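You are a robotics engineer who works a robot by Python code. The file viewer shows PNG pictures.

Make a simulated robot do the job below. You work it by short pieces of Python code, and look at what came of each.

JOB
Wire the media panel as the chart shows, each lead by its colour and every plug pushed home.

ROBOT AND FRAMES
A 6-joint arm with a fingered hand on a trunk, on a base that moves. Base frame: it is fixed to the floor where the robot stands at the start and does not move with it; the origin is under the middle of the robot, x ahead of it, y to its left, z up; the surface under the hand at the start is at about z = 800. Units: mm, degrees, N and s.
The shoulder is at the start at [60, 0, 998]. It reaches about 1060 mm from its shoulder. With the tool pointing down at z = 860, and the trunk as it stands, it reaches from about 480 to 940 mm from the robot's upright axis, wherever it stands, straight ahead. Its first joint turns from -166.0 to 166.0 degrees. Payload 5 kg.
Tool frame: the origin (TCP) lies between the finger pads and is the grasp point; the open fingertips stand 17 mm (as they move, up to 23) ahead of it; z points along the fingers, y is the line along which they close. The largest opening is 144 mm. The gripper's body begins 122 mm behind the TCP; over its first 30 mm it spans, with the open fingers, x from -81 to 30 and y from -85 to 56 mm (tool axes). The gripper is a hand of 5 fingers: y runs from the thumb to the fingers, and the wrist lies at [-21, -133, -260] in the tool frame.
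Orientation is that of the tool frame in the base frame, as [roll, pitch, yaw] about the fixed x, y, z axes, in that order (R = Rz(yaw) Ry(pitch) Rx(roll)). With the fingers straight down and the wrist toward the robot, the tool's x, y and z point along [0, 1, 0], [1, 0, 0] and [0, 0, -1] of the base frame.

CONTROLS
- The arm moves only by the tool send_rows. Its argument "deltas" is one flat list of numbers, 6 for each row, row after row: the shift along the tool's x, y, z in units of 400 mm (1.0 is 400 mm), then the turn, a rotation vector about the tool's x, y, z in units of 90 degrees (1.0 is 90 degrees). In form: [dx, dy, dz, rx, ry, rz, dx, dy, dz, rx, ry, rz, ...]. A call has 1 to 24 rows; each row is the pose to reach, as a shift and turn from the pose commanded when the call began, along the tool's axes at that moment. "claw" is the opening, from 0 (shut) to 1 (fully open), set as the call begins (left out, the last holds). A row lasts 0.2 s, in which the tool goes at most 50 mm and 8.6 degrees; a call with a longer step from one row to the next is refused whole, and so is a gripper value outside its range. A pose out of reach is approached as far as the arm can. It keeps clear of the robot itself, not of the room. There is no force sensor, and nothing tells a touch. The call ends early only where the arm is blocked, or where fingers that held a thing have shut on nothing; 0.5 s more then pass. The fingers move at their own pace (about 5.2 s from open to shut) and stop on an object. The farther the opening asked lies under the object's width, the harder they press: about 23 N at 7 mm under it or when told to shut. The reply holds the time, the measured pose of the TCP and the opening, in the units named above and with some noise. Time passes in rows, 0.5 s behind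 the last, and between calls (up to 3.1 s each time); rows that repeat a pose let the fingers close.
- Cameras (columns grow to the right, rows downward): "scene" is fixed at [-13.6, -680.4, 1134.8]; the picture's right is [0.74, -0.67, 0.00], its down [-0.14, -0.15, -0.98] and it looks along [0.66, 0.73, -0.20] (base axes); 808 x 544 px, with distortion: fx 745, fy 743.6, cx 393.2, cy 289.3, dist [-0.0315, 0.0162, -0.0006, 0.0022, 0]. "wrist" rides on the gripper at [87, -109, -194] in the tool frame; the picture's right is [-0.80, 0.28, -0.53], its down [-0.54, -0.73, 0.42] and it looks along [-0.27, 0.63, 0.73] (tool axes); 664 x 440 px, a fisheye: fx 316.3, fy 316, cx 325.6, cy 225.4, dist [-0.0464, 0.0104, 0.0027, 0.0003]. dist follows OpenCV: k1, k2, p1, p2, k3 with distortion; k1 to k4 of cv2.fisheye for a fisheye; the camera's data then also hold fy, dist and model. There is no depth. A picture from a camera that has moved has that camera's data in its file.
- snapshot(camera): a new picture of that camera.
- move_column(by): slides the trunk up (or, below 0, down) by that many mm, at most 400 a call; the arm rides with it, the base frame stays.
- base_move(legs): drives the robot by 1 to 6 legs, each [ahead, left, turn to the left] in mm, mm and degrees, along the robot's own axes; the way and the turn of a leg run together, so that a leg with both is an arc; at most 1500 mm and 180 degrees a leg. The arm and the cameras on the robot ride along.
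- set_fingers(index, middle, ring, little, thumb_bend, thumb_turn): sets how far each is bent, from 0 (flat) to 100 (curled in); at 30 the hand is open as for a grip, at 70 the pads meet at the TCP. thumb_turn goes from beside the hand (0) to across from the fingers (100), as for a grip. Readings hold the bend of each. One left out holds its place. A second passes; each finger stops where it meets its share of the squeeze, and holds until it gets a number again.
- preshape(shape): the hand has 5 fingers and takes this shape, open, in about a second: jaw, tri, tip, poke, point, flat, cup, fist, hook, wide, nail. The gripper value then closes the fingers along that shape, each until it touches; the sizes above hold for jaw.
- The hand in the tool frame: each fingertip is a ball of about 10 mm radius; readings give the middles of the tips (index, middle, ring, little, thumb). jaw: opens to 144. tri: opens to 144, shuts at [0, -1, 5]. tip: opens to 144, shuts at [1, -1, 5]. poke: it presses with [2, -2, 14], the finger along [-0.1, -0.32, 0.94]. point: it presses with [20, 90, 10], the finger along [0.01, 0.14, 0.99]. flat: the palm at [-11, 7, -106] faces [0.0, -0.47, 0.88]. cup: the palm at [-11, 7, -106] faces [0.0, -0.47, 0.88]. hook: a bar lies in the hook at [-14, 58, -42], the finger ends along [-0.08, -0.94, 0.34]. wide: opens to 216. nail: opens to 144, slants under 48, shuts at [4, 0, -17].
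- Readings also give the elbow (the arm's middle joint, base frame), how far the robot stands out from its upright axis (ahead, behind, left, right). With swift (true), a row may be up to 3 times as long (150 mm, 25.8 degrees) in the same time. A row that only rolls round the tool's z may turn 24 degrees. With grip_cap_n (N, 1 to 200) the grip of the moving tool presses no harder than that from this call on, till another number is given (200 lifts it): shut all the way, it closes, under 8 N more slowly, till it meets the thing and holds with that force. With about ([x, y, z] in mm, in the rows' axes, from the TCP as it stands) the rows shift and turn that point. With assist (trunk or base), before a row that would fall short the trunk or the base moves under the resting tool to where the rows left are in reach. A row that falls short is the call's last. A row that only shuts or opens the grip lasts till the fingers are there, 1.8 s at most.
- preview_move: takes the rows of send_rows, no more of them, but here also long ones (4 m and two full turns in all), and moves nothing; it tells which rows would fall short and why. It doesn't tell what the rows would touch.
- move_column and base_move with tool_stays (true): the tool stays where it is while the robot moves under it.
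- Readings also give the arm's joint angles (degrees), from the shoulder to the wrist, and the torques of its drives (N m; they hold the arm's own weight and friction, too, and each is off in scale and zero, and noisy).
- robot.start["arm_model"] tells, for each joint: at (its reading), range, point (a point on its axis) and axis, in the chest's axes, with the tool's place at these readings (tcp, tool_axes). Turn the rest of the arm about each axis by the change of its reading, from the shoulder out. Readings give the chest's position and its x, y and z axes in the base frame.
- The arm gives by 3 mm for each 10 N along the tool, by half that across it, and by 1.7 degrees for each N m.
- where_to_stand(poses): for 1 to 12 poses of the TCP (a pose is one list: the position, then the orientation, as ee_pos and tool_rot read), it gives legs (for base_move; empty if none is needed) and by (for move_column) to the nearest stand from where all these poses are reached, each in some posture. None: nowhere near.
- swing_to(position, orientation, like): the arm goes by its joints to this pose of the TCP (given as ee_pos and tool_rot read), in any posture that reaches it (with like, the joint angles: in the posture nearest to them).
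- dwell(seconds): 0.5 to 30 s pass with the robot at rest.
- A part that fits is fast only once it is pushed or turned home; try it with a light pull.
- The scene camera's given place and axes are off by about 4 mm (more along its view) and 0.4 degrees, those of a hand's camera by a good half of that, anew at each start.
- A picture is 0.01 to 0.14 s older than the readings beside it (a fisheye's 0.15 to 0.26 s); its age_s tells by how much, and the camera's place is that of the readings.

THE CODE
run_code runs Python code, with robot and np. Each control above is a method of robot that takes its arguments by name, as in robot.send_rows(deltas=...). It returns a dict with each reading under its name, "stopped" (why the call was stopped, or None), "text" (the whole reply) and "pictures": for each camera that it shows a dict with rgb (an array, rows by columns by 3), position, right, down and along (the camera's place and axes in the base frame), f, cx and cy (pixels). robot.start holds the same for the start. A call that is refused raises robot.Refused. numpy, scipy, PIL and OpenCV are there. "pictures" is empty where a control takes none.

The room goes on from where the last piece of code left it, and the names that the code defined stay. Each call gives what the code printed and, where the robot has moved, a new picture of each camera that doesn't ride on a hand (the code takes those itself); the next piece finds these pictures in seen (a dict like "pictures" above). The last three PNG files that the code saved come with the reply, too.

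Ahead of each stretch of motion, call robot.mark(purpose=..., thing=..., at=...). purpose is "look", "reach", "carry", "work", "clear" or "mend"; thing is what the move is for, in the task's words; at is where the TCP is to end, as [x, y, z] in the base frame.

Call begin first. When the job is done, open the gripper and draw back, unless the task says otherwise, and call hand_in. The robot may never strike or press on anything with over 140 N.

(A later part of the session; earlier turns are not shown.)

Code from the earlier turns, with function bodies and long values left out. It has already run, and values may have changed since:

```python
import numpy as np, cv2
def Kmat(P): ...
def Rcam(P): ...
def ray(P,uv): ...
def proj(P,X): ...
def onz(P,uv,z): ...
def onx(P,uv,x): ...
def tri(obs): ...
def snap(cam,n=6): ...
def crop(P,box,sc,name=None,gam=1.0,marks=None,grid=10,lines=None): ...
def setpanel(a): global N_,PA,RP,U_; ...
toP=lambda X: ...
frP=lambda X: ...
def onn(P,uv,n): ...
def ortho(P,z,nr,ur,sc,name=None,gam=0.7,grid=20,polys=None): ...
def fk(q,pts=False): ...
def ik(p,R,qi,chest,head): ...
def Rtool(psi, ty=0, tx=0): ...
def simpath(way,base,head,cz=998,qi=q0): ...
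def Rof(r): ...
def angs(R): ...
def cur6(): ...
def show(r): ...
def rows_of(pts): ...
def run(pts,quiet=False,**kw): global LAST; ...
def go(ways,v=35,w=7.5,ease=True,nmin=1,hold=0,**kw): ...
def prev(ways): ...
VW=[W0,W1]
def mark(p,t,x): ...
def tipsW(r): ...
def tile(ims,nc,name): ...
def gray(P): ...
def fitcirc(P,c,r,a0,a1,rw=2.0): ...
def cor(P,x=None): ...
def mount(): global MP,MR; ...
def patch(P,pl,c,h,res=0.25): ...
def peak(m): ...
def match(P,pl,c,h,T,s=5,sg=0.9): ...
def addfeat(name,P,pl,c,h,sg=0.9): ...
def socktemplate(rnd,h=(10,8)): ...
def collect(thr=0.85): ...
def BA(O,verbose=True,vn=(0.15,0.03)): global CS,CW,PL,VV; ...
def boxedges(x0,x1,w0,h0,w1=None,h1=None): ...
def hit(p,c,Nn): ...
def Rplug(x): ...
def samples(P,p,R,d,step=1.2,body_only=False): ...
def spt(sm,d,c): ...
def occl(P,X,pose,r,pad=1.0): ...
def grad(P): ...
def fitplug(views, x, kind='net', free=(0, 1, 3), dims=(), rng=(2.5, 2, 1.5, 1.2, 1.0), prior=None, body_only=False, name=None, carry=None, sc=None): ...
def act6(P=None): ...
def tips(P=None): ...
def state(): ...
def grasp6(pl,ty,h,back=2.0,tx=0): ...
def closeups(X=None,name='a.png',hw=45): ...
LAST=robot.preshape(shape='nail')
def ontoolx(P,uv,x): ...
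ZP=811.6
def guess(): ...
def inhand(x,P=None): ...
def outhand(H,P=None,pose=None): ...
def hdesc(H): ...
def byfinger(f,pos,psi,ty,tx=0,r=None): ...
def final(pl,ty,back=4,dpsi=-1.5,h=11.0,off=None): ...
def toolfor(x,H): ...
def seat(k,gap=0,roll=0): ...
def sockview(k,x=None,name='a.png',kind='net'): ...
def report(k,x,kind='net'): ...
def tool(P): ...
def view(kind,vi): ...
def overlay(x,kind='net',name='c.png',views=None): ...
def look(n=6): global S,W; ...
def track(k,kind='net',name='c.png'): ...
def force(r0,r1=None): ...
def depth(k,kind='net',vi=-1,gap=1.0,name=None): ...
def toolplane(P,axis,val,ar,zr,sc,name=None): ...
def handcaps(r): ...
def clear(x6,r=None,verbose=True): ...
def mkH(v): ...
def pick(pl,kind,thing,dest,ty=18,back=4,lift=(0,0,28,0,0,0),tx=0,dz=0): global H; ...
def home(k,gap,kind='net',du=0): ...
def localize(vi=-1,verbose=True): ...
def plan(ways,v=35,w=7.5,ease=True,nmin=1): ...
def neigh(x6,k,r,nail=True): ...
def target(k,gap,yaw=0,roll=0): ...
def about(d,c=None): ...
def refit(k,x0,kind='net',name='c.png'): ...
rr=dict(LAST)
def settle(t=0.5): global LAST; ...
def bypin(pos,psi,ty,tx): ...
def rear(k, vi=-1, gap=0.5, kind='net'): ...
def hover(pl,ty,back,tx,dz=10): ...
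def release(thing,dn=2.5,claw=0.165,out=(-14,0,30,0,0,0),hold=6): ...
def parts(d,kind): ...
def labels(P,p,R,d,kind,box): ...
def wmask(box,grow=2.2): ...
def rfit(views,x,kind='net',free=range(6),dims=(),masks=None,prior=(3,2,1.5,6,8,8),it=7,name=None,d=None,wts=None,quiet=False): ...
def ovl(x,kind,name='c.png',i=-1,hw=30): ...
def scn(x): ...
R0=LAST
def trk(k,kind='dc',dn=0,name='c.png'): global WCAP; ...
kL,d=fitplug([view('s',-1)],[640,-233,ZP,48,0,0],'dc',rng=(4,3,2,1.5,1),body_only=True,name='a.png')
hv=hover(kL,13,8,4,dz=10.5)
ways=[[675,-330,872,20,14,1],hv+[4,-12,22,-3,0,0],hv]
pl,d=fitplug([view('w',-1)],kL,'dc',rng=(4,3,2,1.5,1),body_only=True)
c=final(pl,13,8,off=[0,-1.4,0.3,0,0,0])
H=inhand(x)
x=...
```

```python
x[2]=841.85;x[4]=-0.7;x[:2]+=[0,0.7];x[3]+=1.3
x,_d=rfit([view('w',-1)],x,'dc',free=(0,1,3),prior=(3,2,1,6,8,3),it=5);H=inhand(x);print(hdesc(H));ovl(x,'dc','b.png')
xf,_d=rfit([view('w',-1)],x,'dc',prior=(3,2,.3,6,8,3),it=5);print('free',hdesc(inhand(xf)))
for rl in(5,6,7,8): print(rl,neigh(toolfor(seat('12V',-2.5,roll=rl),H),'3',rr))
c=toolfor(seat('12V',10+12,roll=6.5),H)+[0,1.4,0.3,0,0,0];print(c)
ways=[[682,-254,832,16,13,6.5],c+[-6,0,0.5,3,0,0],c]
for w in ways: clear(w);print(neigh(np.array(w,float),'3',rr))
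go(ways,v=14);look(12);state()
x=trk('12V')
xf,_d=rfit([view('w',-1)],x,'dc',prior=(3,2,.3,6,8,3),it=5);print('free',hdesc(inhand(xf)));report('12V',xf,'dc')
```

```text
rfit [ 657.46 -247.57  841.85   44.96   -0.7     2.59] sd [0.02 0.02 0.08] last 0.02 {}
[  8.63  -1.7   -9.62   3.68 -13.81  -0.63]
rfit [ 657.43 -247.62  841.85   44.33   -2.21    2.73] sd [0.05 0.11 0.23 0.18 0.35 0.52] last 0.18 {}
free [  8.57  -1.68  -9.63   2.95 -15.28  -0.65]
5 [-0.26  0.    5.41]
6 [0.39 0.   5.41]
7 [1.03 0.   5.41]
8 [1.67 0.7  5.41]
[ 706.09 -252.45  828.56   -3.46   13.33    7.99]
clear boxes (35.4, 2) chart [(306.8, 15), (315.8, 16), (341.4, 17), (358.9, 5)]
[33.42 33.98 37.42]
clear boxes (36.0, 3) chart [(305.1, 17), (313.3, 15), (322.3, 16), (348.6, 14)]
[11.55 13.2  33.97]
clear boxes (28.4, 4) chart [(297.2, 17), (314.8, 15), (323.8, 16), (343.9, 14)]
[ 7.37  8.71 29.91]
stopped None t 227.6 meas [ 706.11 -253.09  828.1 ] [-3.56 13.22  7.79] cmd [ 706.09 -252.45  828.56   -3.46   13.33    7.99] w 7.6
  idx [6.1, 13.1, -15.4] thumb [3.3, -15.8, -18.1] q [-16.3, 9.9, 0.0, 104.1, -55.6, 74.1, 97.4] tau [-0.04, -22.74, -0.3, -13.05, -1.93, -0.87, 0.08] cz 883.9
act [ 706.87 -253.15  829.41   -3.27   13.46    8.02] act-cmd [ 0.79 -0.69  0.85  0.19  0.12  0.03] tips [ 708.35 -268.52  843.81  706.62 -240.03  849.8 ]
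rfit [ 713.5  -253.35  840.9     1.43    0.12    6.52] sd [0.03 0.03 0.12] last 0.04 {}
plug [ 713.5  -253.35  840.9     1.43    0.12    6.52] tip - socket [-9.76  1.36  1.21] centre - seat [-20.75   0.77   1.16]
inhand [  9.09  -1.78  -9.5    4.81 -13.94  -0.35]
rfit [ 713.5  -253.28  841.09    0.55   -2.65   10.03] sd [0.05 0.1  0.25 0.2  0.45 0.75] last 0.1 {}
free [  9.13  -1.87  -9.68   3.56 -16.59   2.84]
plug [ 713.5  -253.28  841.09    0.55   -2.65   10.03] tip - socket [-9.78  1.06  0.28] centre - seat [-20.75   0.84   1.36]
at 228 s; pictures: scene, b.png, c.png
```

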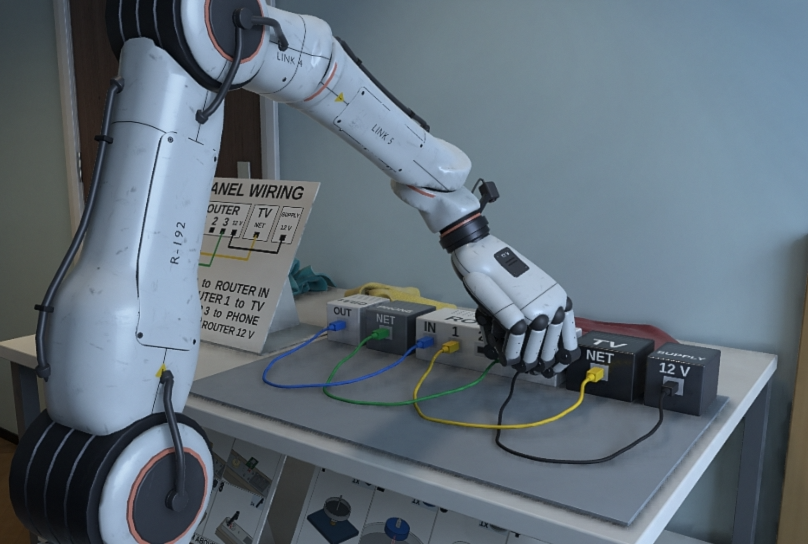

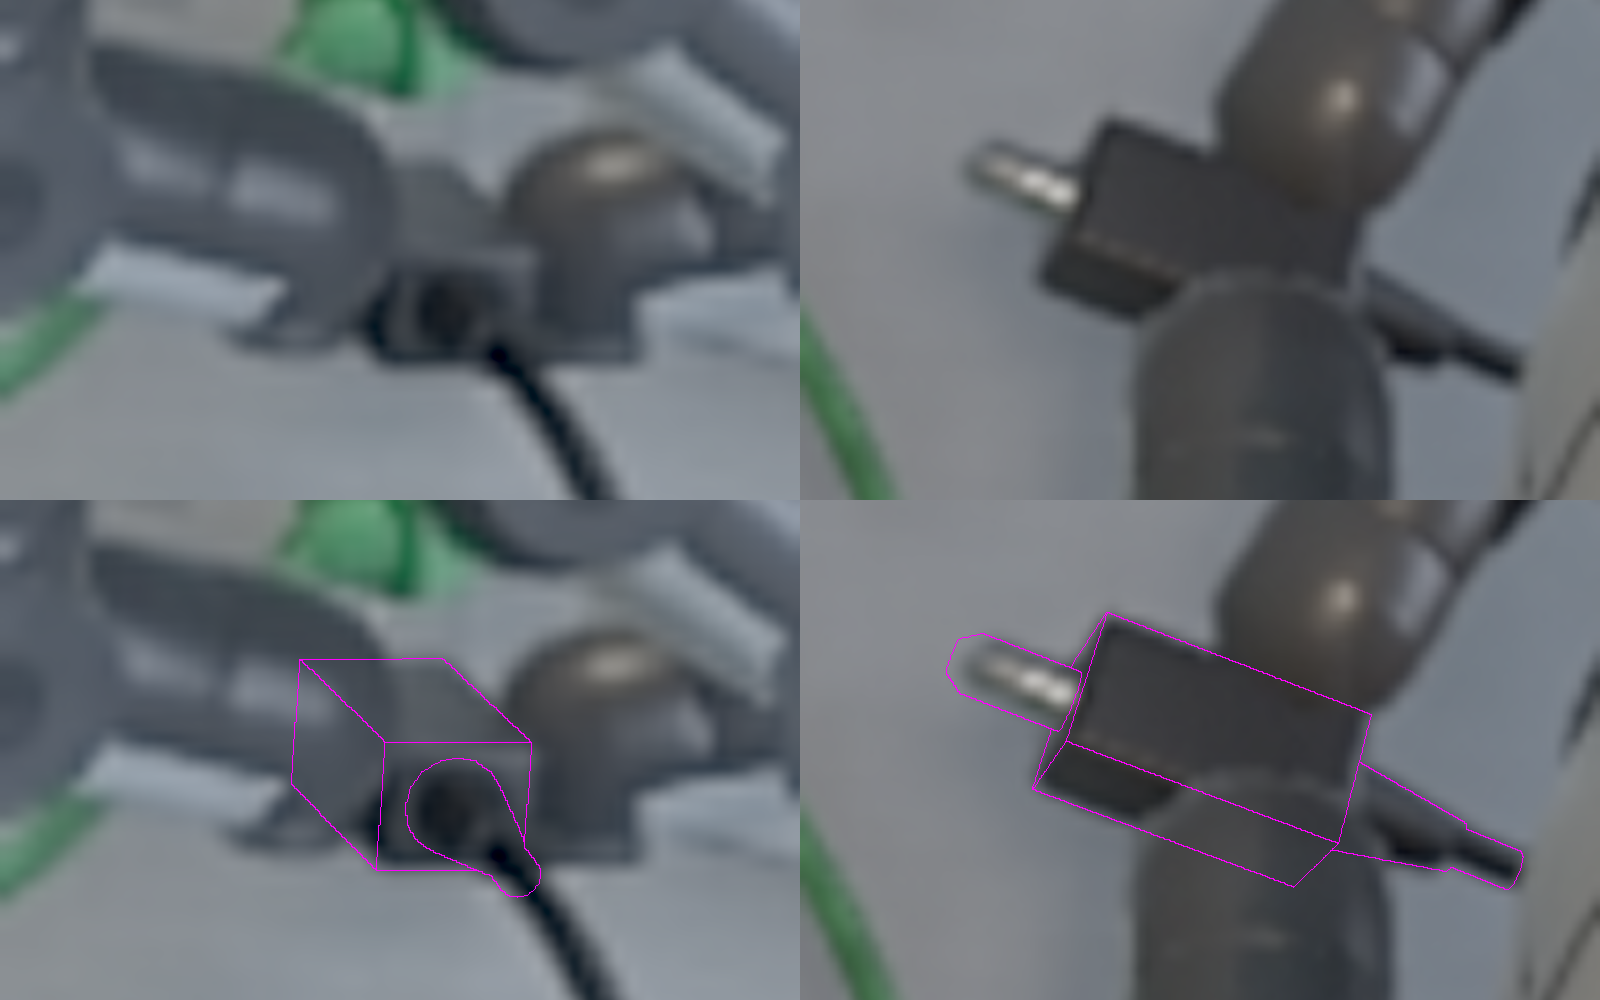

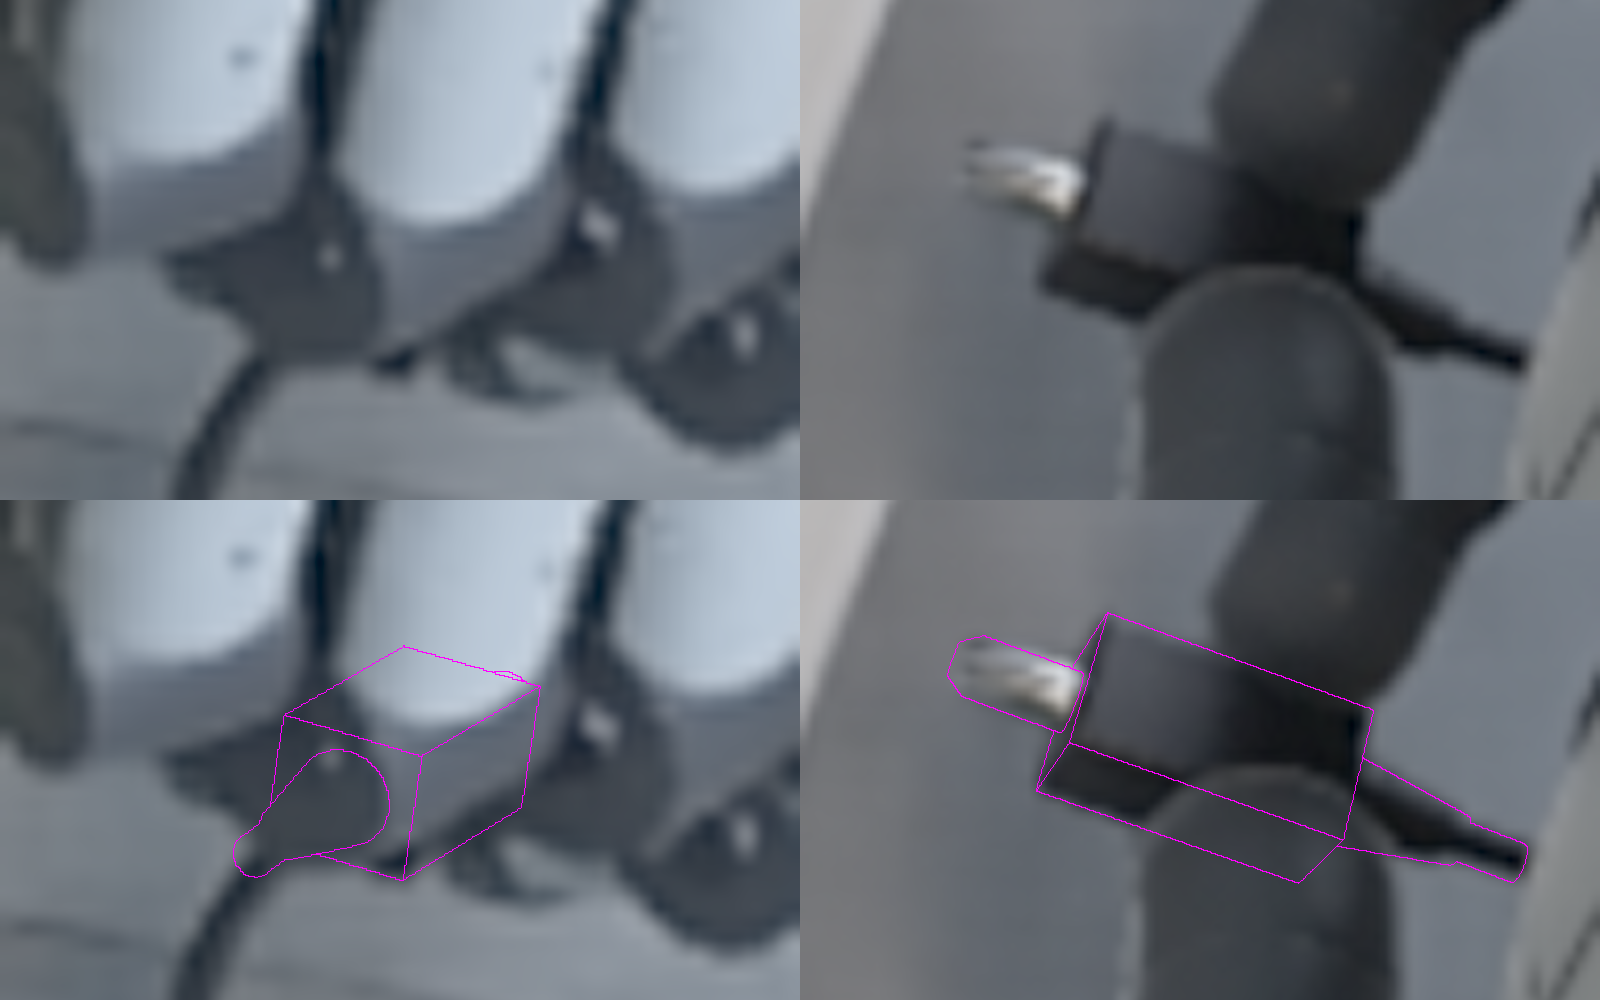

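```python
H=mkH([9.1,-1.8,-9.55,4.3,-15.0,1.0])
c=about([9,-0.5,-0.7,-0.7,1,-1.0]);mark('work','black plug into ROUTER 12 V',c+[12,0,0,0,0,0])
go([c],v=4,hold=1);look(10);state();R0=LAST
x=trk('12V');print(neigh(act6(),'3',rr))
```

```text
stopped None t 228.8 meas [ 715.74 -253.04  827.6 ] [-3.81 14.31  6.98] cmd [ 715.28 -253.07  827.75   -4.16   14.33    6.99] w 7.6
  idx [6.1, 13.1, -15.4] thumb [3.3, -15.8, -18.1] q [-16.7, 11.1, 0.0, 103.2, -56.9, 73.9, 99.4] tau [0.14, -22.8, 0.27, -13.3, -1.93, -0.7, 0.11] cz 883.9
act [ 714.19 -254.3   827.58   -4.     13.92    7.2 ] act-cmd [-1.09 -1.23 -0.17  0.17 -0.41  0.21] tips [ 715.35 -269.48  842.22  713.97 -240.88  847.78]
rfit [ 720.69 -254.44  839.17    0.7    -0.59    7.15] sd [0.03 0.03 0.11] last 0.03 {}
plug [ 720.69 -254.44  839.17    0.7    -0.59    7.15] tip - socket [-2.57 -0.04 -0.8 ] centre - seat [-13.57  -0.32  -0.56]
inhand [  9.06  -1.76  -9.56   4.75 -15.05   1.11]
[ 2.87  3.32 22.36]
at 229 s; pictures: scene, c.png
```

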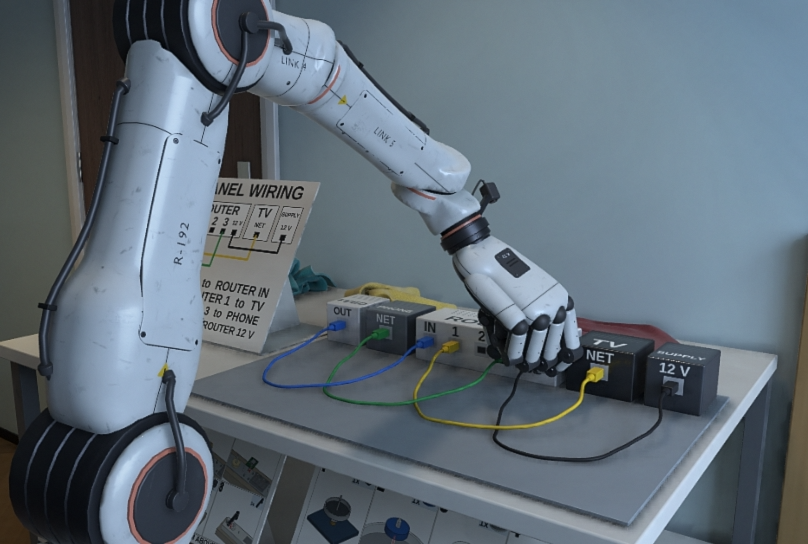

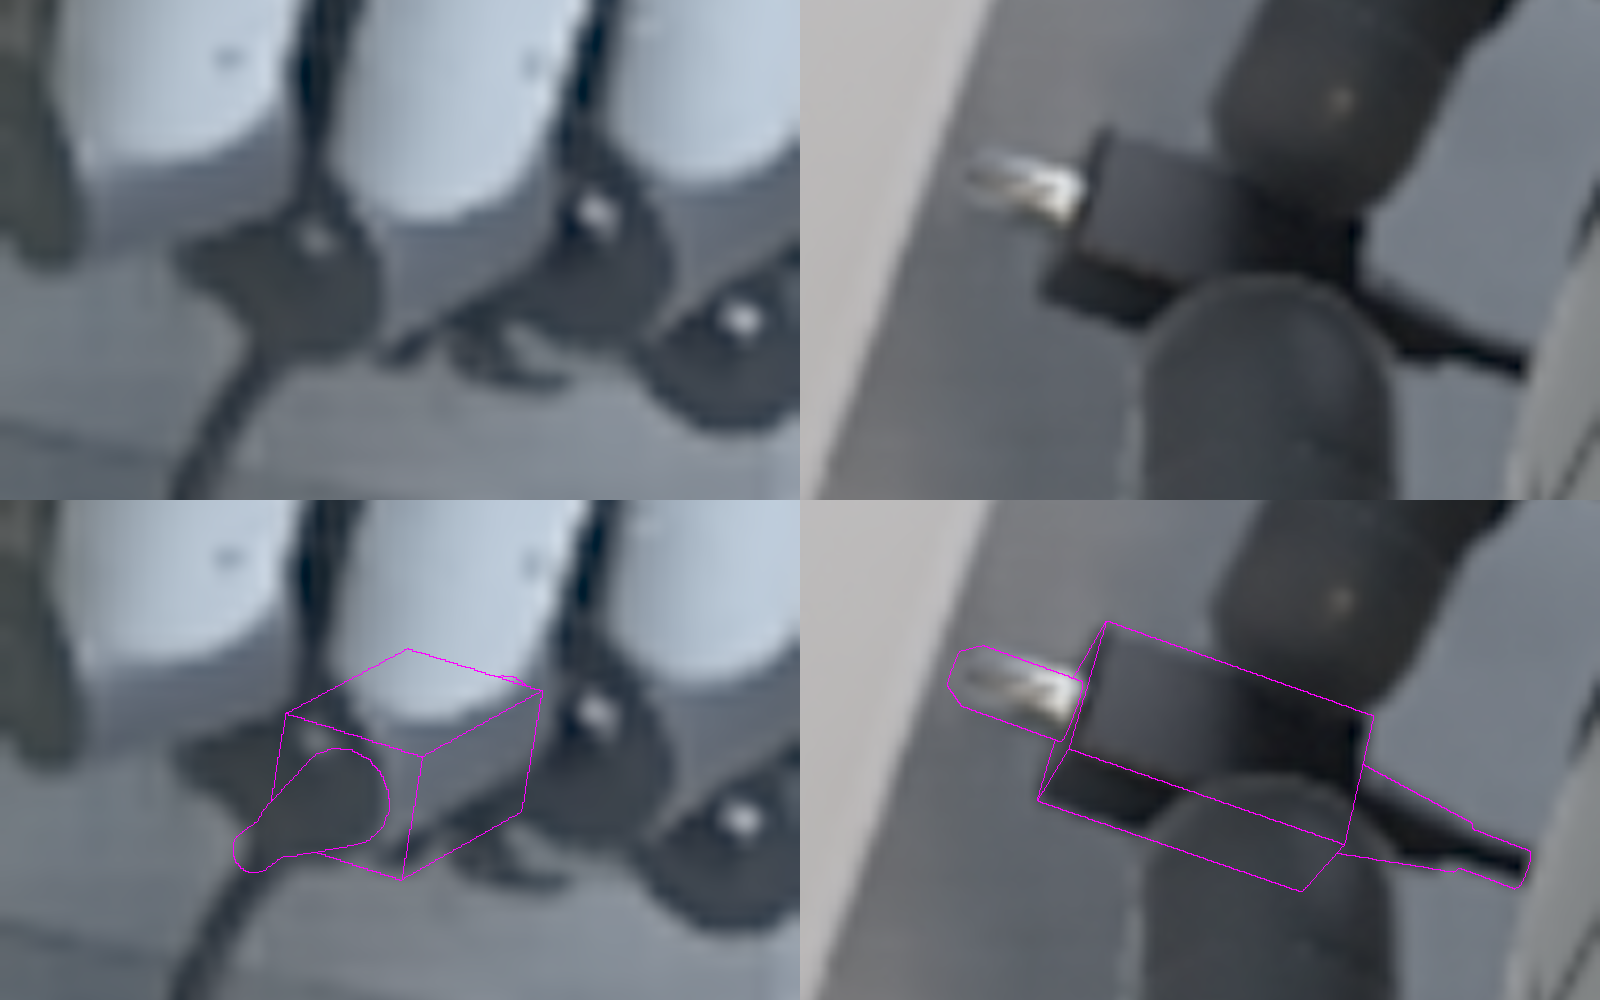

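```python
c=cur6()+[1.2,0.2,0.6,0,0,0]
run([c,c+[2,0,0,0,0,0],c+[4,0,0,0,0,0],c+[6,0,0,0,0,0]]);look();state();force(R0)
x=trk('12V');print(neigh(act6(),'3',rr))
```

```text
stopped None t 230.1 meas [ 720.24 -253.51  828.2 ] [-4.04 14.11  6.99] cmd [ 722.48 -252.87  828.35   -4.16   14.33    6.99] w 7.5
  idx [6.2, 14.1, -16.0] thumb [3.3, -15.8, -18.1] q [-16.6, 11.9, 0.0, 102.1, -56.8, 74.1, 99.0] tau [-0.5, -23.74, 0.08, -14.63, -1.83, -1.65, 0.24] cz 883.9
act [ 721.15 -254.76  828.05   -3.91   14.39    7.08] act-cmd [-1.32 -1.89 -0.3   0.26  0.05  0.08] tips [ 722.08 -270.95  843.22  720.77 -241.28  848.21]
force on world (n,u,z) [3.78 1.28 0.11]
rfit [ 727.12 -254.67  839.7     1.68   -0.14    6.99] sd [0.03 0.03 0.11] last 0.02 {}
plug [ 727.12 -254.67  839.7     1.68   -0.14    6.99] tip - socket [ 3.85  0.14 -0.09] centre - seat [-7.14 -0.55 -0.04]
inhand [  8.61  -1.93  -9.66   5.73 -15.14   1.37]
[ 0.34  1.72 15.51]
at 230 s; pictures: scene, c.png
```

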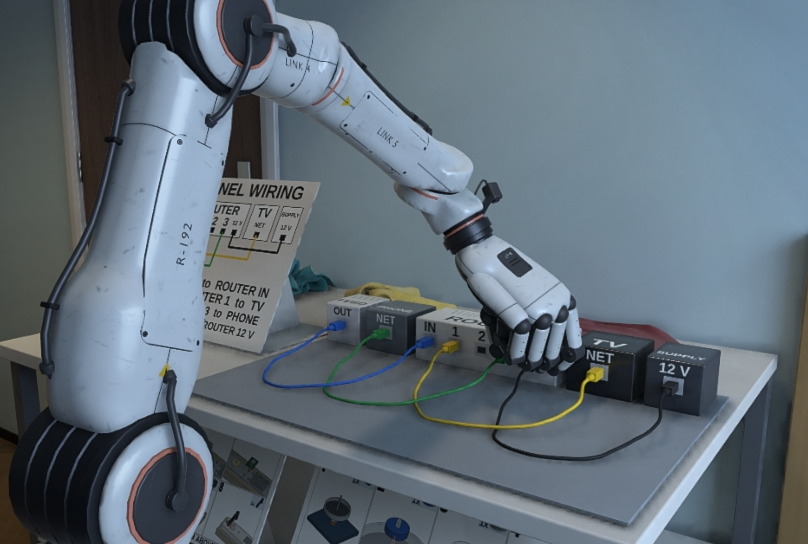

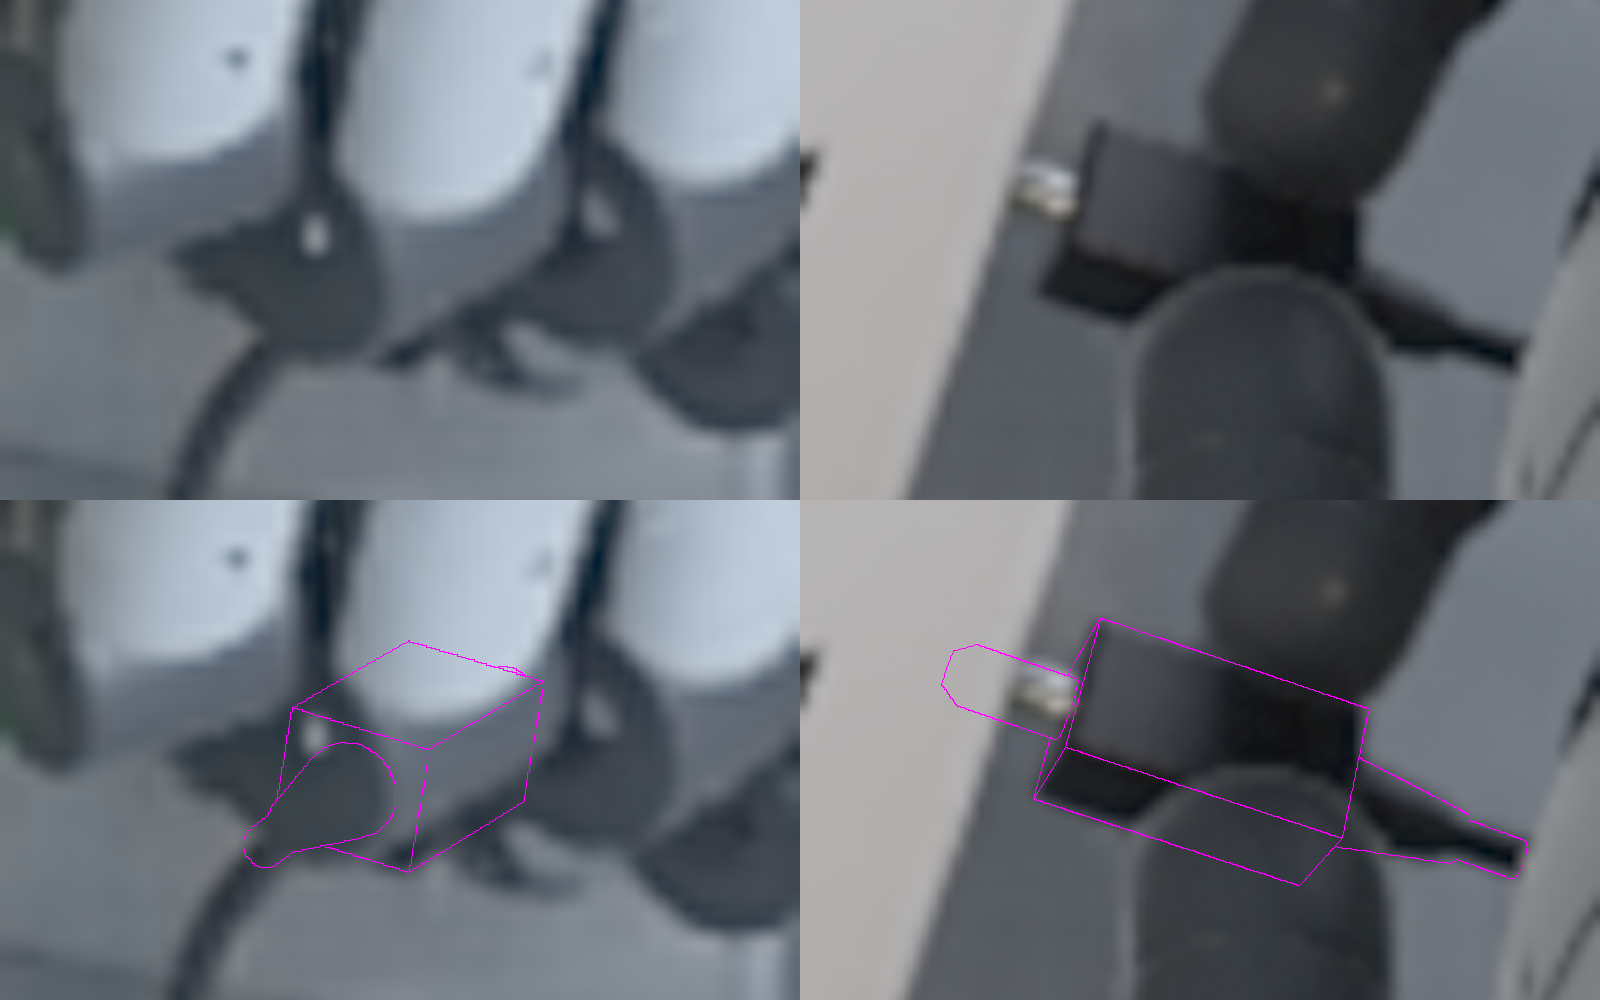

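```python
H=inhand(x);c=about([1.2,0.2,0.2,0,0,1.7])
run([c,c+[1.6,0,0,0,0,0],c+[3.2,0,0,0,0,0]],claw=0,grip_cap_n=22);look();state();F=force(R0)
x=trk('12V',name='b.png',dn=-0.7);g=seat('12V')[0]-x[0];print(neigh(act6(),'3',rr))
if g<5.2 and F[0]<8:
    H=inhand(x);go([cur6()+[g+4.8,0,0,0,0,0]],v=3.5);look();state();F=force(R0);x=trk('12V',dn=-1.5);rear('12V');print(neigh(act6(),'3',rr))
```

```text
stopped None t 231.1 meas [ 723.74 -254.38  828.6 ] [-4.13 14.28  8.92] cmd [ 726.9  -252.33  828.54   -4.16   14.33    8.69] w 7.8
  idx [9.2, 13.4, -16.4] thumb [3.1, -15.3, -17.7] q [-15.6, 12.1, 0.0, 101.3, -54.6, 73.5, 97.8] tau [-2.26, -23.95, -0.02, -17.04, -1.87, -2.99, 0.33] cz 881.8
act [ 723.38 -254.98  829.29   -4.14   14.25    8.95] act-cmd [-3.52 -2.65  0.75  0.02 -0.09  0.26] tips [ 727.09 -271.36  845.14  722.92 -242.59  849.37]
force on world (n,u,z) [9.55 3.04 0.41]
rfit [ 729.3  -255.69  840.93    5.16   -0.09    8.87] sd [0.05 0.05 0.14] last 0.0 {}
plug [ 729.3  -255.69  840.93    5.16   -0.09    8.87] tip - socket [5.95 0.53 1.16] centre - seat [-4.95 -1.57  1.2 ]
inhand [  8.62  -1.54  -9.72   9.52 -15.59   2.37]
[ 2.7   3.51 13.42]
at 231 s; pictures: scene, b.png
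```

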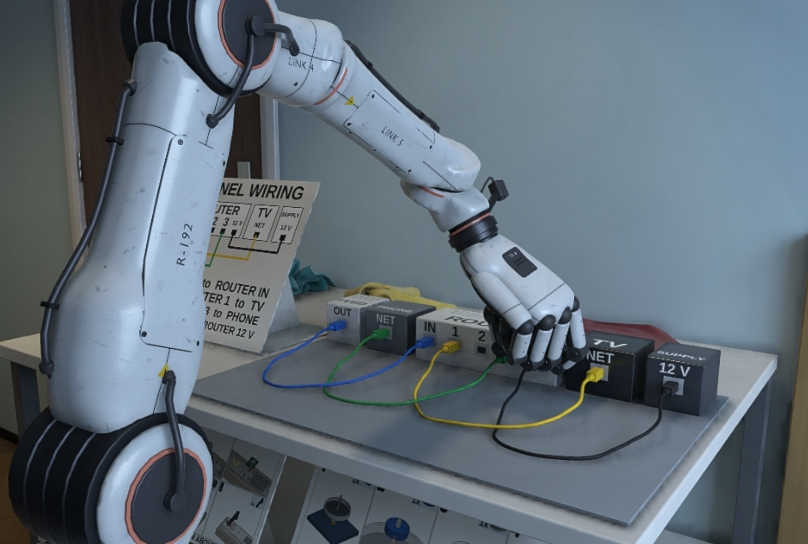

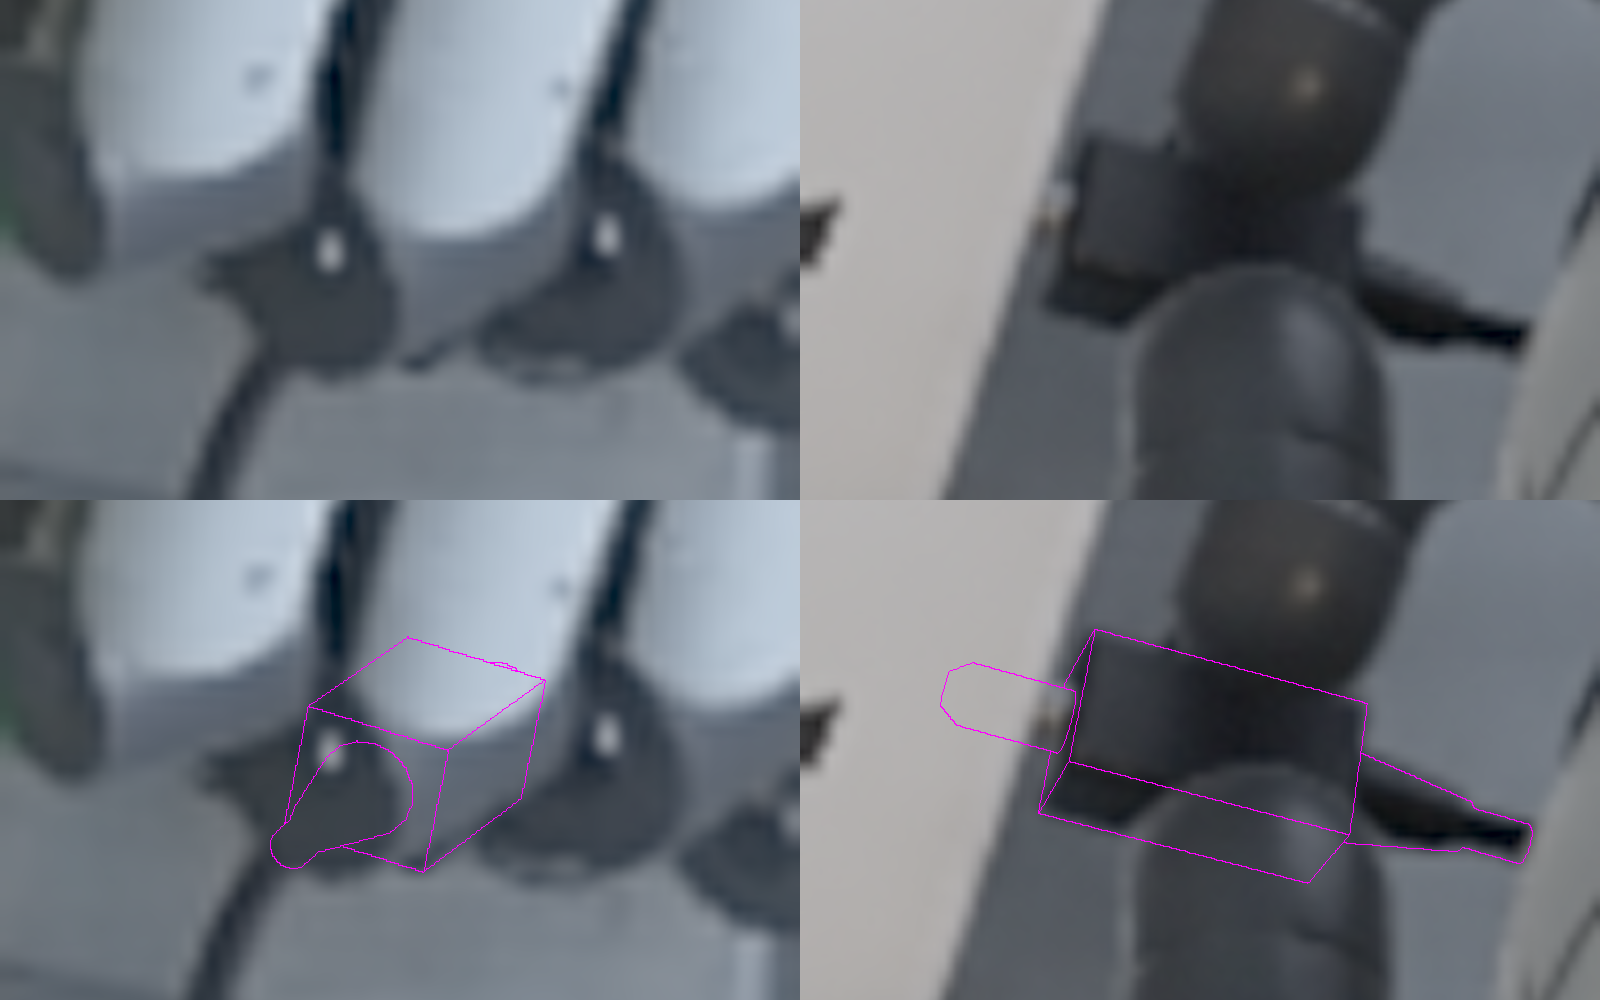

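```python
H=inhand(x);c0=cur6();c=about([-0.3,0.5,-0.5,-3.5,0,0])
run([(c0+c)/2,c,c+[1.5,0,0,0,0,0],c+[3,0,0,0,0,0]],claw=0,grip_cap_n=16);look();state();F=force(R0)
x=trk('12V',name='b.png');g=seat('12V')[0]-x[0];rear('12V',gap=g);print(neigh(act6(),'3',rr))
```

```text
stopped None t 232.2 meas [ 727.11 -252.55  828.9 ] [-7.51 14.38  8.92] cmd [ 729.65 -251.47  828.04   -7.66   14.33    8.69] w 8.1
  idx [5.8, 13.2, -16.3] thumb [3.1, -16.4, -17.7] q [-16.2, 13.5, 0.0, 99.6, -55.3, 76.1, 100.1] tau [0.58, -22.28, 0.0, -15.62, -2.44, -2.34, 0.34] cz 881.8
act [ 726.22 -252.54  828.83   -7.54   14.16    9.02] act-cmd [-3.43 -1.07  0.79  0.13 -0.17  0.33] tips [ 725.78 -268.36  843.77  726.66 -239.1   849.1 ]
force on world (n,u,z) [ 7.77 -1.24 -1.7 ]
rfit [ 729.84 -252.76  840.46   -2.93   -0.16    8.96] sd [0.05 0.05 0.15] last 0.23 {}
plug [ 729.84 -252.76  840.46   -2.93   -0.16    8.96] tip - socket [6.56 0.17 0.66] centre - seat [-4.41  1.36  0.73]
inhand [  6.31  -2.08 -10.21   4.68 -15.     1.1 ]
12V rear gap [(4.21, 48), (4.46, 68), (4.71, 68), (4.86, 27), (2.26, 2), (1.91, 10), (2.86, 12)]
[ 1.31  0.77 12.32]
at 232 s; pictures: scene, b.png
```

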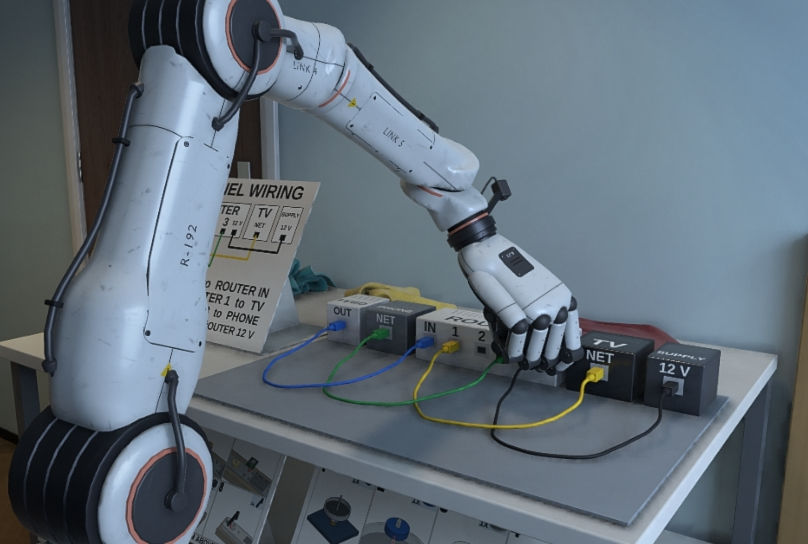

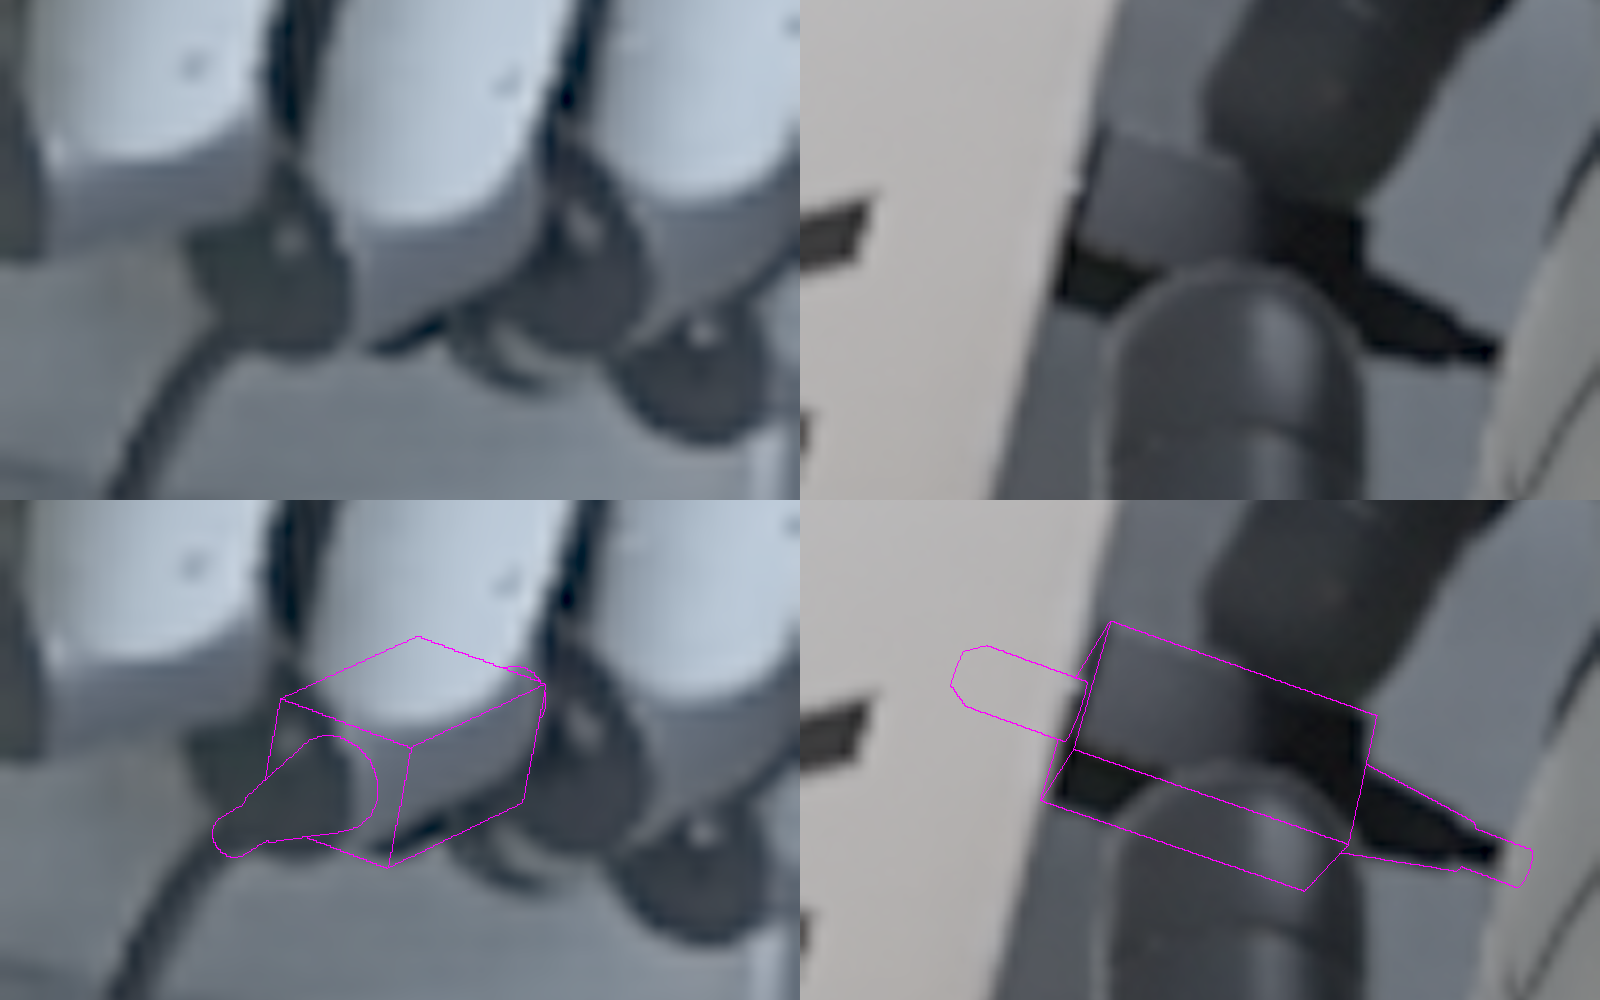

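```python
H=inhand(x);c=about([1.2,-0.7,-0.1,2.3,0,0])
go([c,c+[g+2.6,0,0,0,0,0]],v=3,claw=0,grip_cap_n=20);look();state();F=force(R0)
x=trk('12V',dn=-1.3);g=seat('12V')[0]-x[0];rear('12V',gap=g);rear('3');print(neigh(act6(),'3',rr))
```

```text
stopped None t 233.4 meas [ 732.89 -253.71  827.3 ] [-5.48 14.58  8.91] cmd [ 737.86 -252.31  827.94   -5.36   14.33    8.69] w 8.3
  idx [5.8, 13.2, -16.3] thumb [2.2, -15.8, -17.8] q [-15.8, 13.8, 0.0, 99.4, -54.8, 74.5, 98.7] tau [-0.07, -24.15, -0.01, -18.66, -2.79, -4.31, 0.67] cz 881.8
act [ 731.56 -254.1   828.07   -5.45   14.44    8.84] act-cmd [-6.3  -1.79  0.13 -0.09  0.11  0.15] tips [ 731.61 -269.87  843.06  730.48 -241.06  848.07]
force on world (n,u,z) [16.03 -0.7  -0.94]
rfit [ 734.05 -253.91  839.71    0.86    0.1     8.75] sd [0.05 0.1  0.31] last 0.21 {}
plug [ 734.05 -253.91  839.71    0.86    0.1     8.75] tip - socket [10.79  0.56  0.02] centre - seat [-0.21  0.21 -0.02]
inhand [  5.23  -2.22 -10.47   6.48 -15.22   1.58]
12V rear gap [(0.01, 72), (0.26, 67), (0.21, 27), (-0.14, 6), (0.06, 4), (-0.19, 9), (1.16, 32)]
3 rear gap []
[1.12 0.   6.17]
at 233 s; pictures: scene, c.png
```

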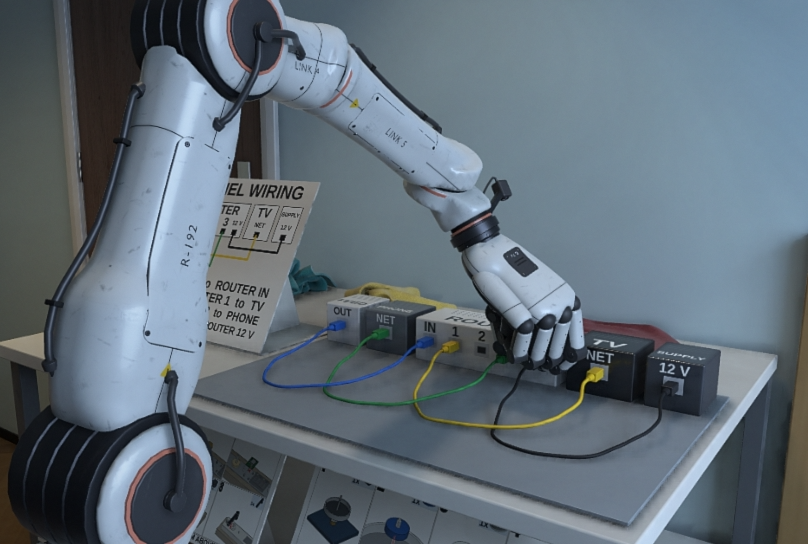

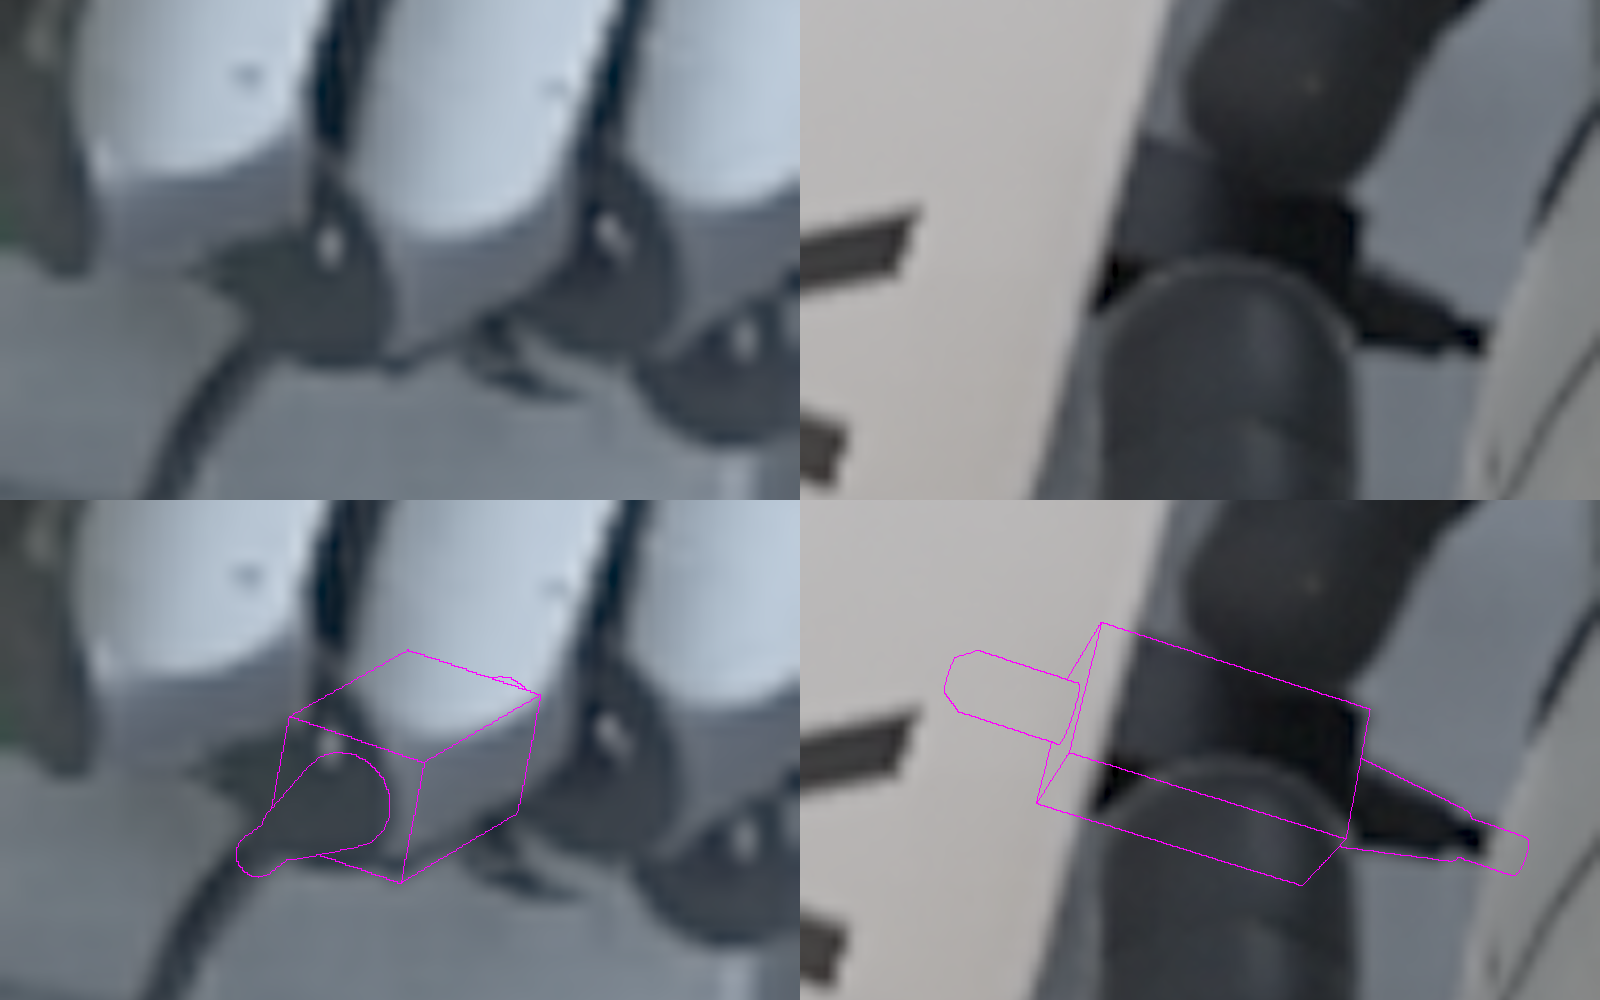

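```python
H=inhand(x)
go([cur6()+[-10.3,0,0,0,0,0]],v=6);look(10);state();force(R0)
x=trk('12V',dn=1.3);rear('12V');rear('TV');rear('1');rear('SUP');print(neigh(act6(),'3',rr))
```

```text
stopped None t 234.5 meas [ 728.29 -253.22  827.6 ] [-5.11 14.58  8.81] cmd [ 727.56 -252.31  827.94   -5.36   14.33    8.69] w 8.0
  idx [5.8, 13.2, -16.3] thumb [4.8, -17.7, -18.3] q [-15.9, 12.9, 0.0, 100.4, -54.9, 74.1, 98.8] tau [0.84, -23.29, 0.0, -12.34, -1.77, 0.38, -0.07] cz 882.9
act [ 730.9  -253.68  828.06   -5.11   14.8     8.85] act-cmd [ 3.34 -1.36  0.13  0.25  0.46  0.16] tips [ 730.94 -269.44  843.07  732.17 -239.15  849.48]
force on world (n,u,z) [-5.21 -0.14  1.68]
rfit [ 733.83 -253.73  839.73   -1.61    0.45    8.72] sd [0.06 0.11 0.31] last 0.17 {}
plug [ 733.83 -253.73  839.73   -1.61    0.45    8.72] tip - socket [10.57 -0.27  0.18] centre - seat [-0.42  0.39 -0.01]
inhand [  5.77  -2.   -10.36   3.65 -14.86   0.82]
12V rear gap [(0.6, 74), (0.35, 56), (0.15, 34), (3.0, 4), (0.05, 3), (-1.8, 9), (-0.2, 20)]
TV rear gap []
1 rear gap [(3.0, 0), (3.0, 0), (3.0, 0), (3.0, 0), (3.0, 0), (3.0, 0), (3.0, 0)]
SUP rear gap [(1.2, 40), (0.8, 43), (0.6, 43), (0.55, 31), (2.6, 13), (0.6, 23), (1.25, 34)]
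[0.95 0.   6.74]
at 234 s; pictures: scene, c.png
```

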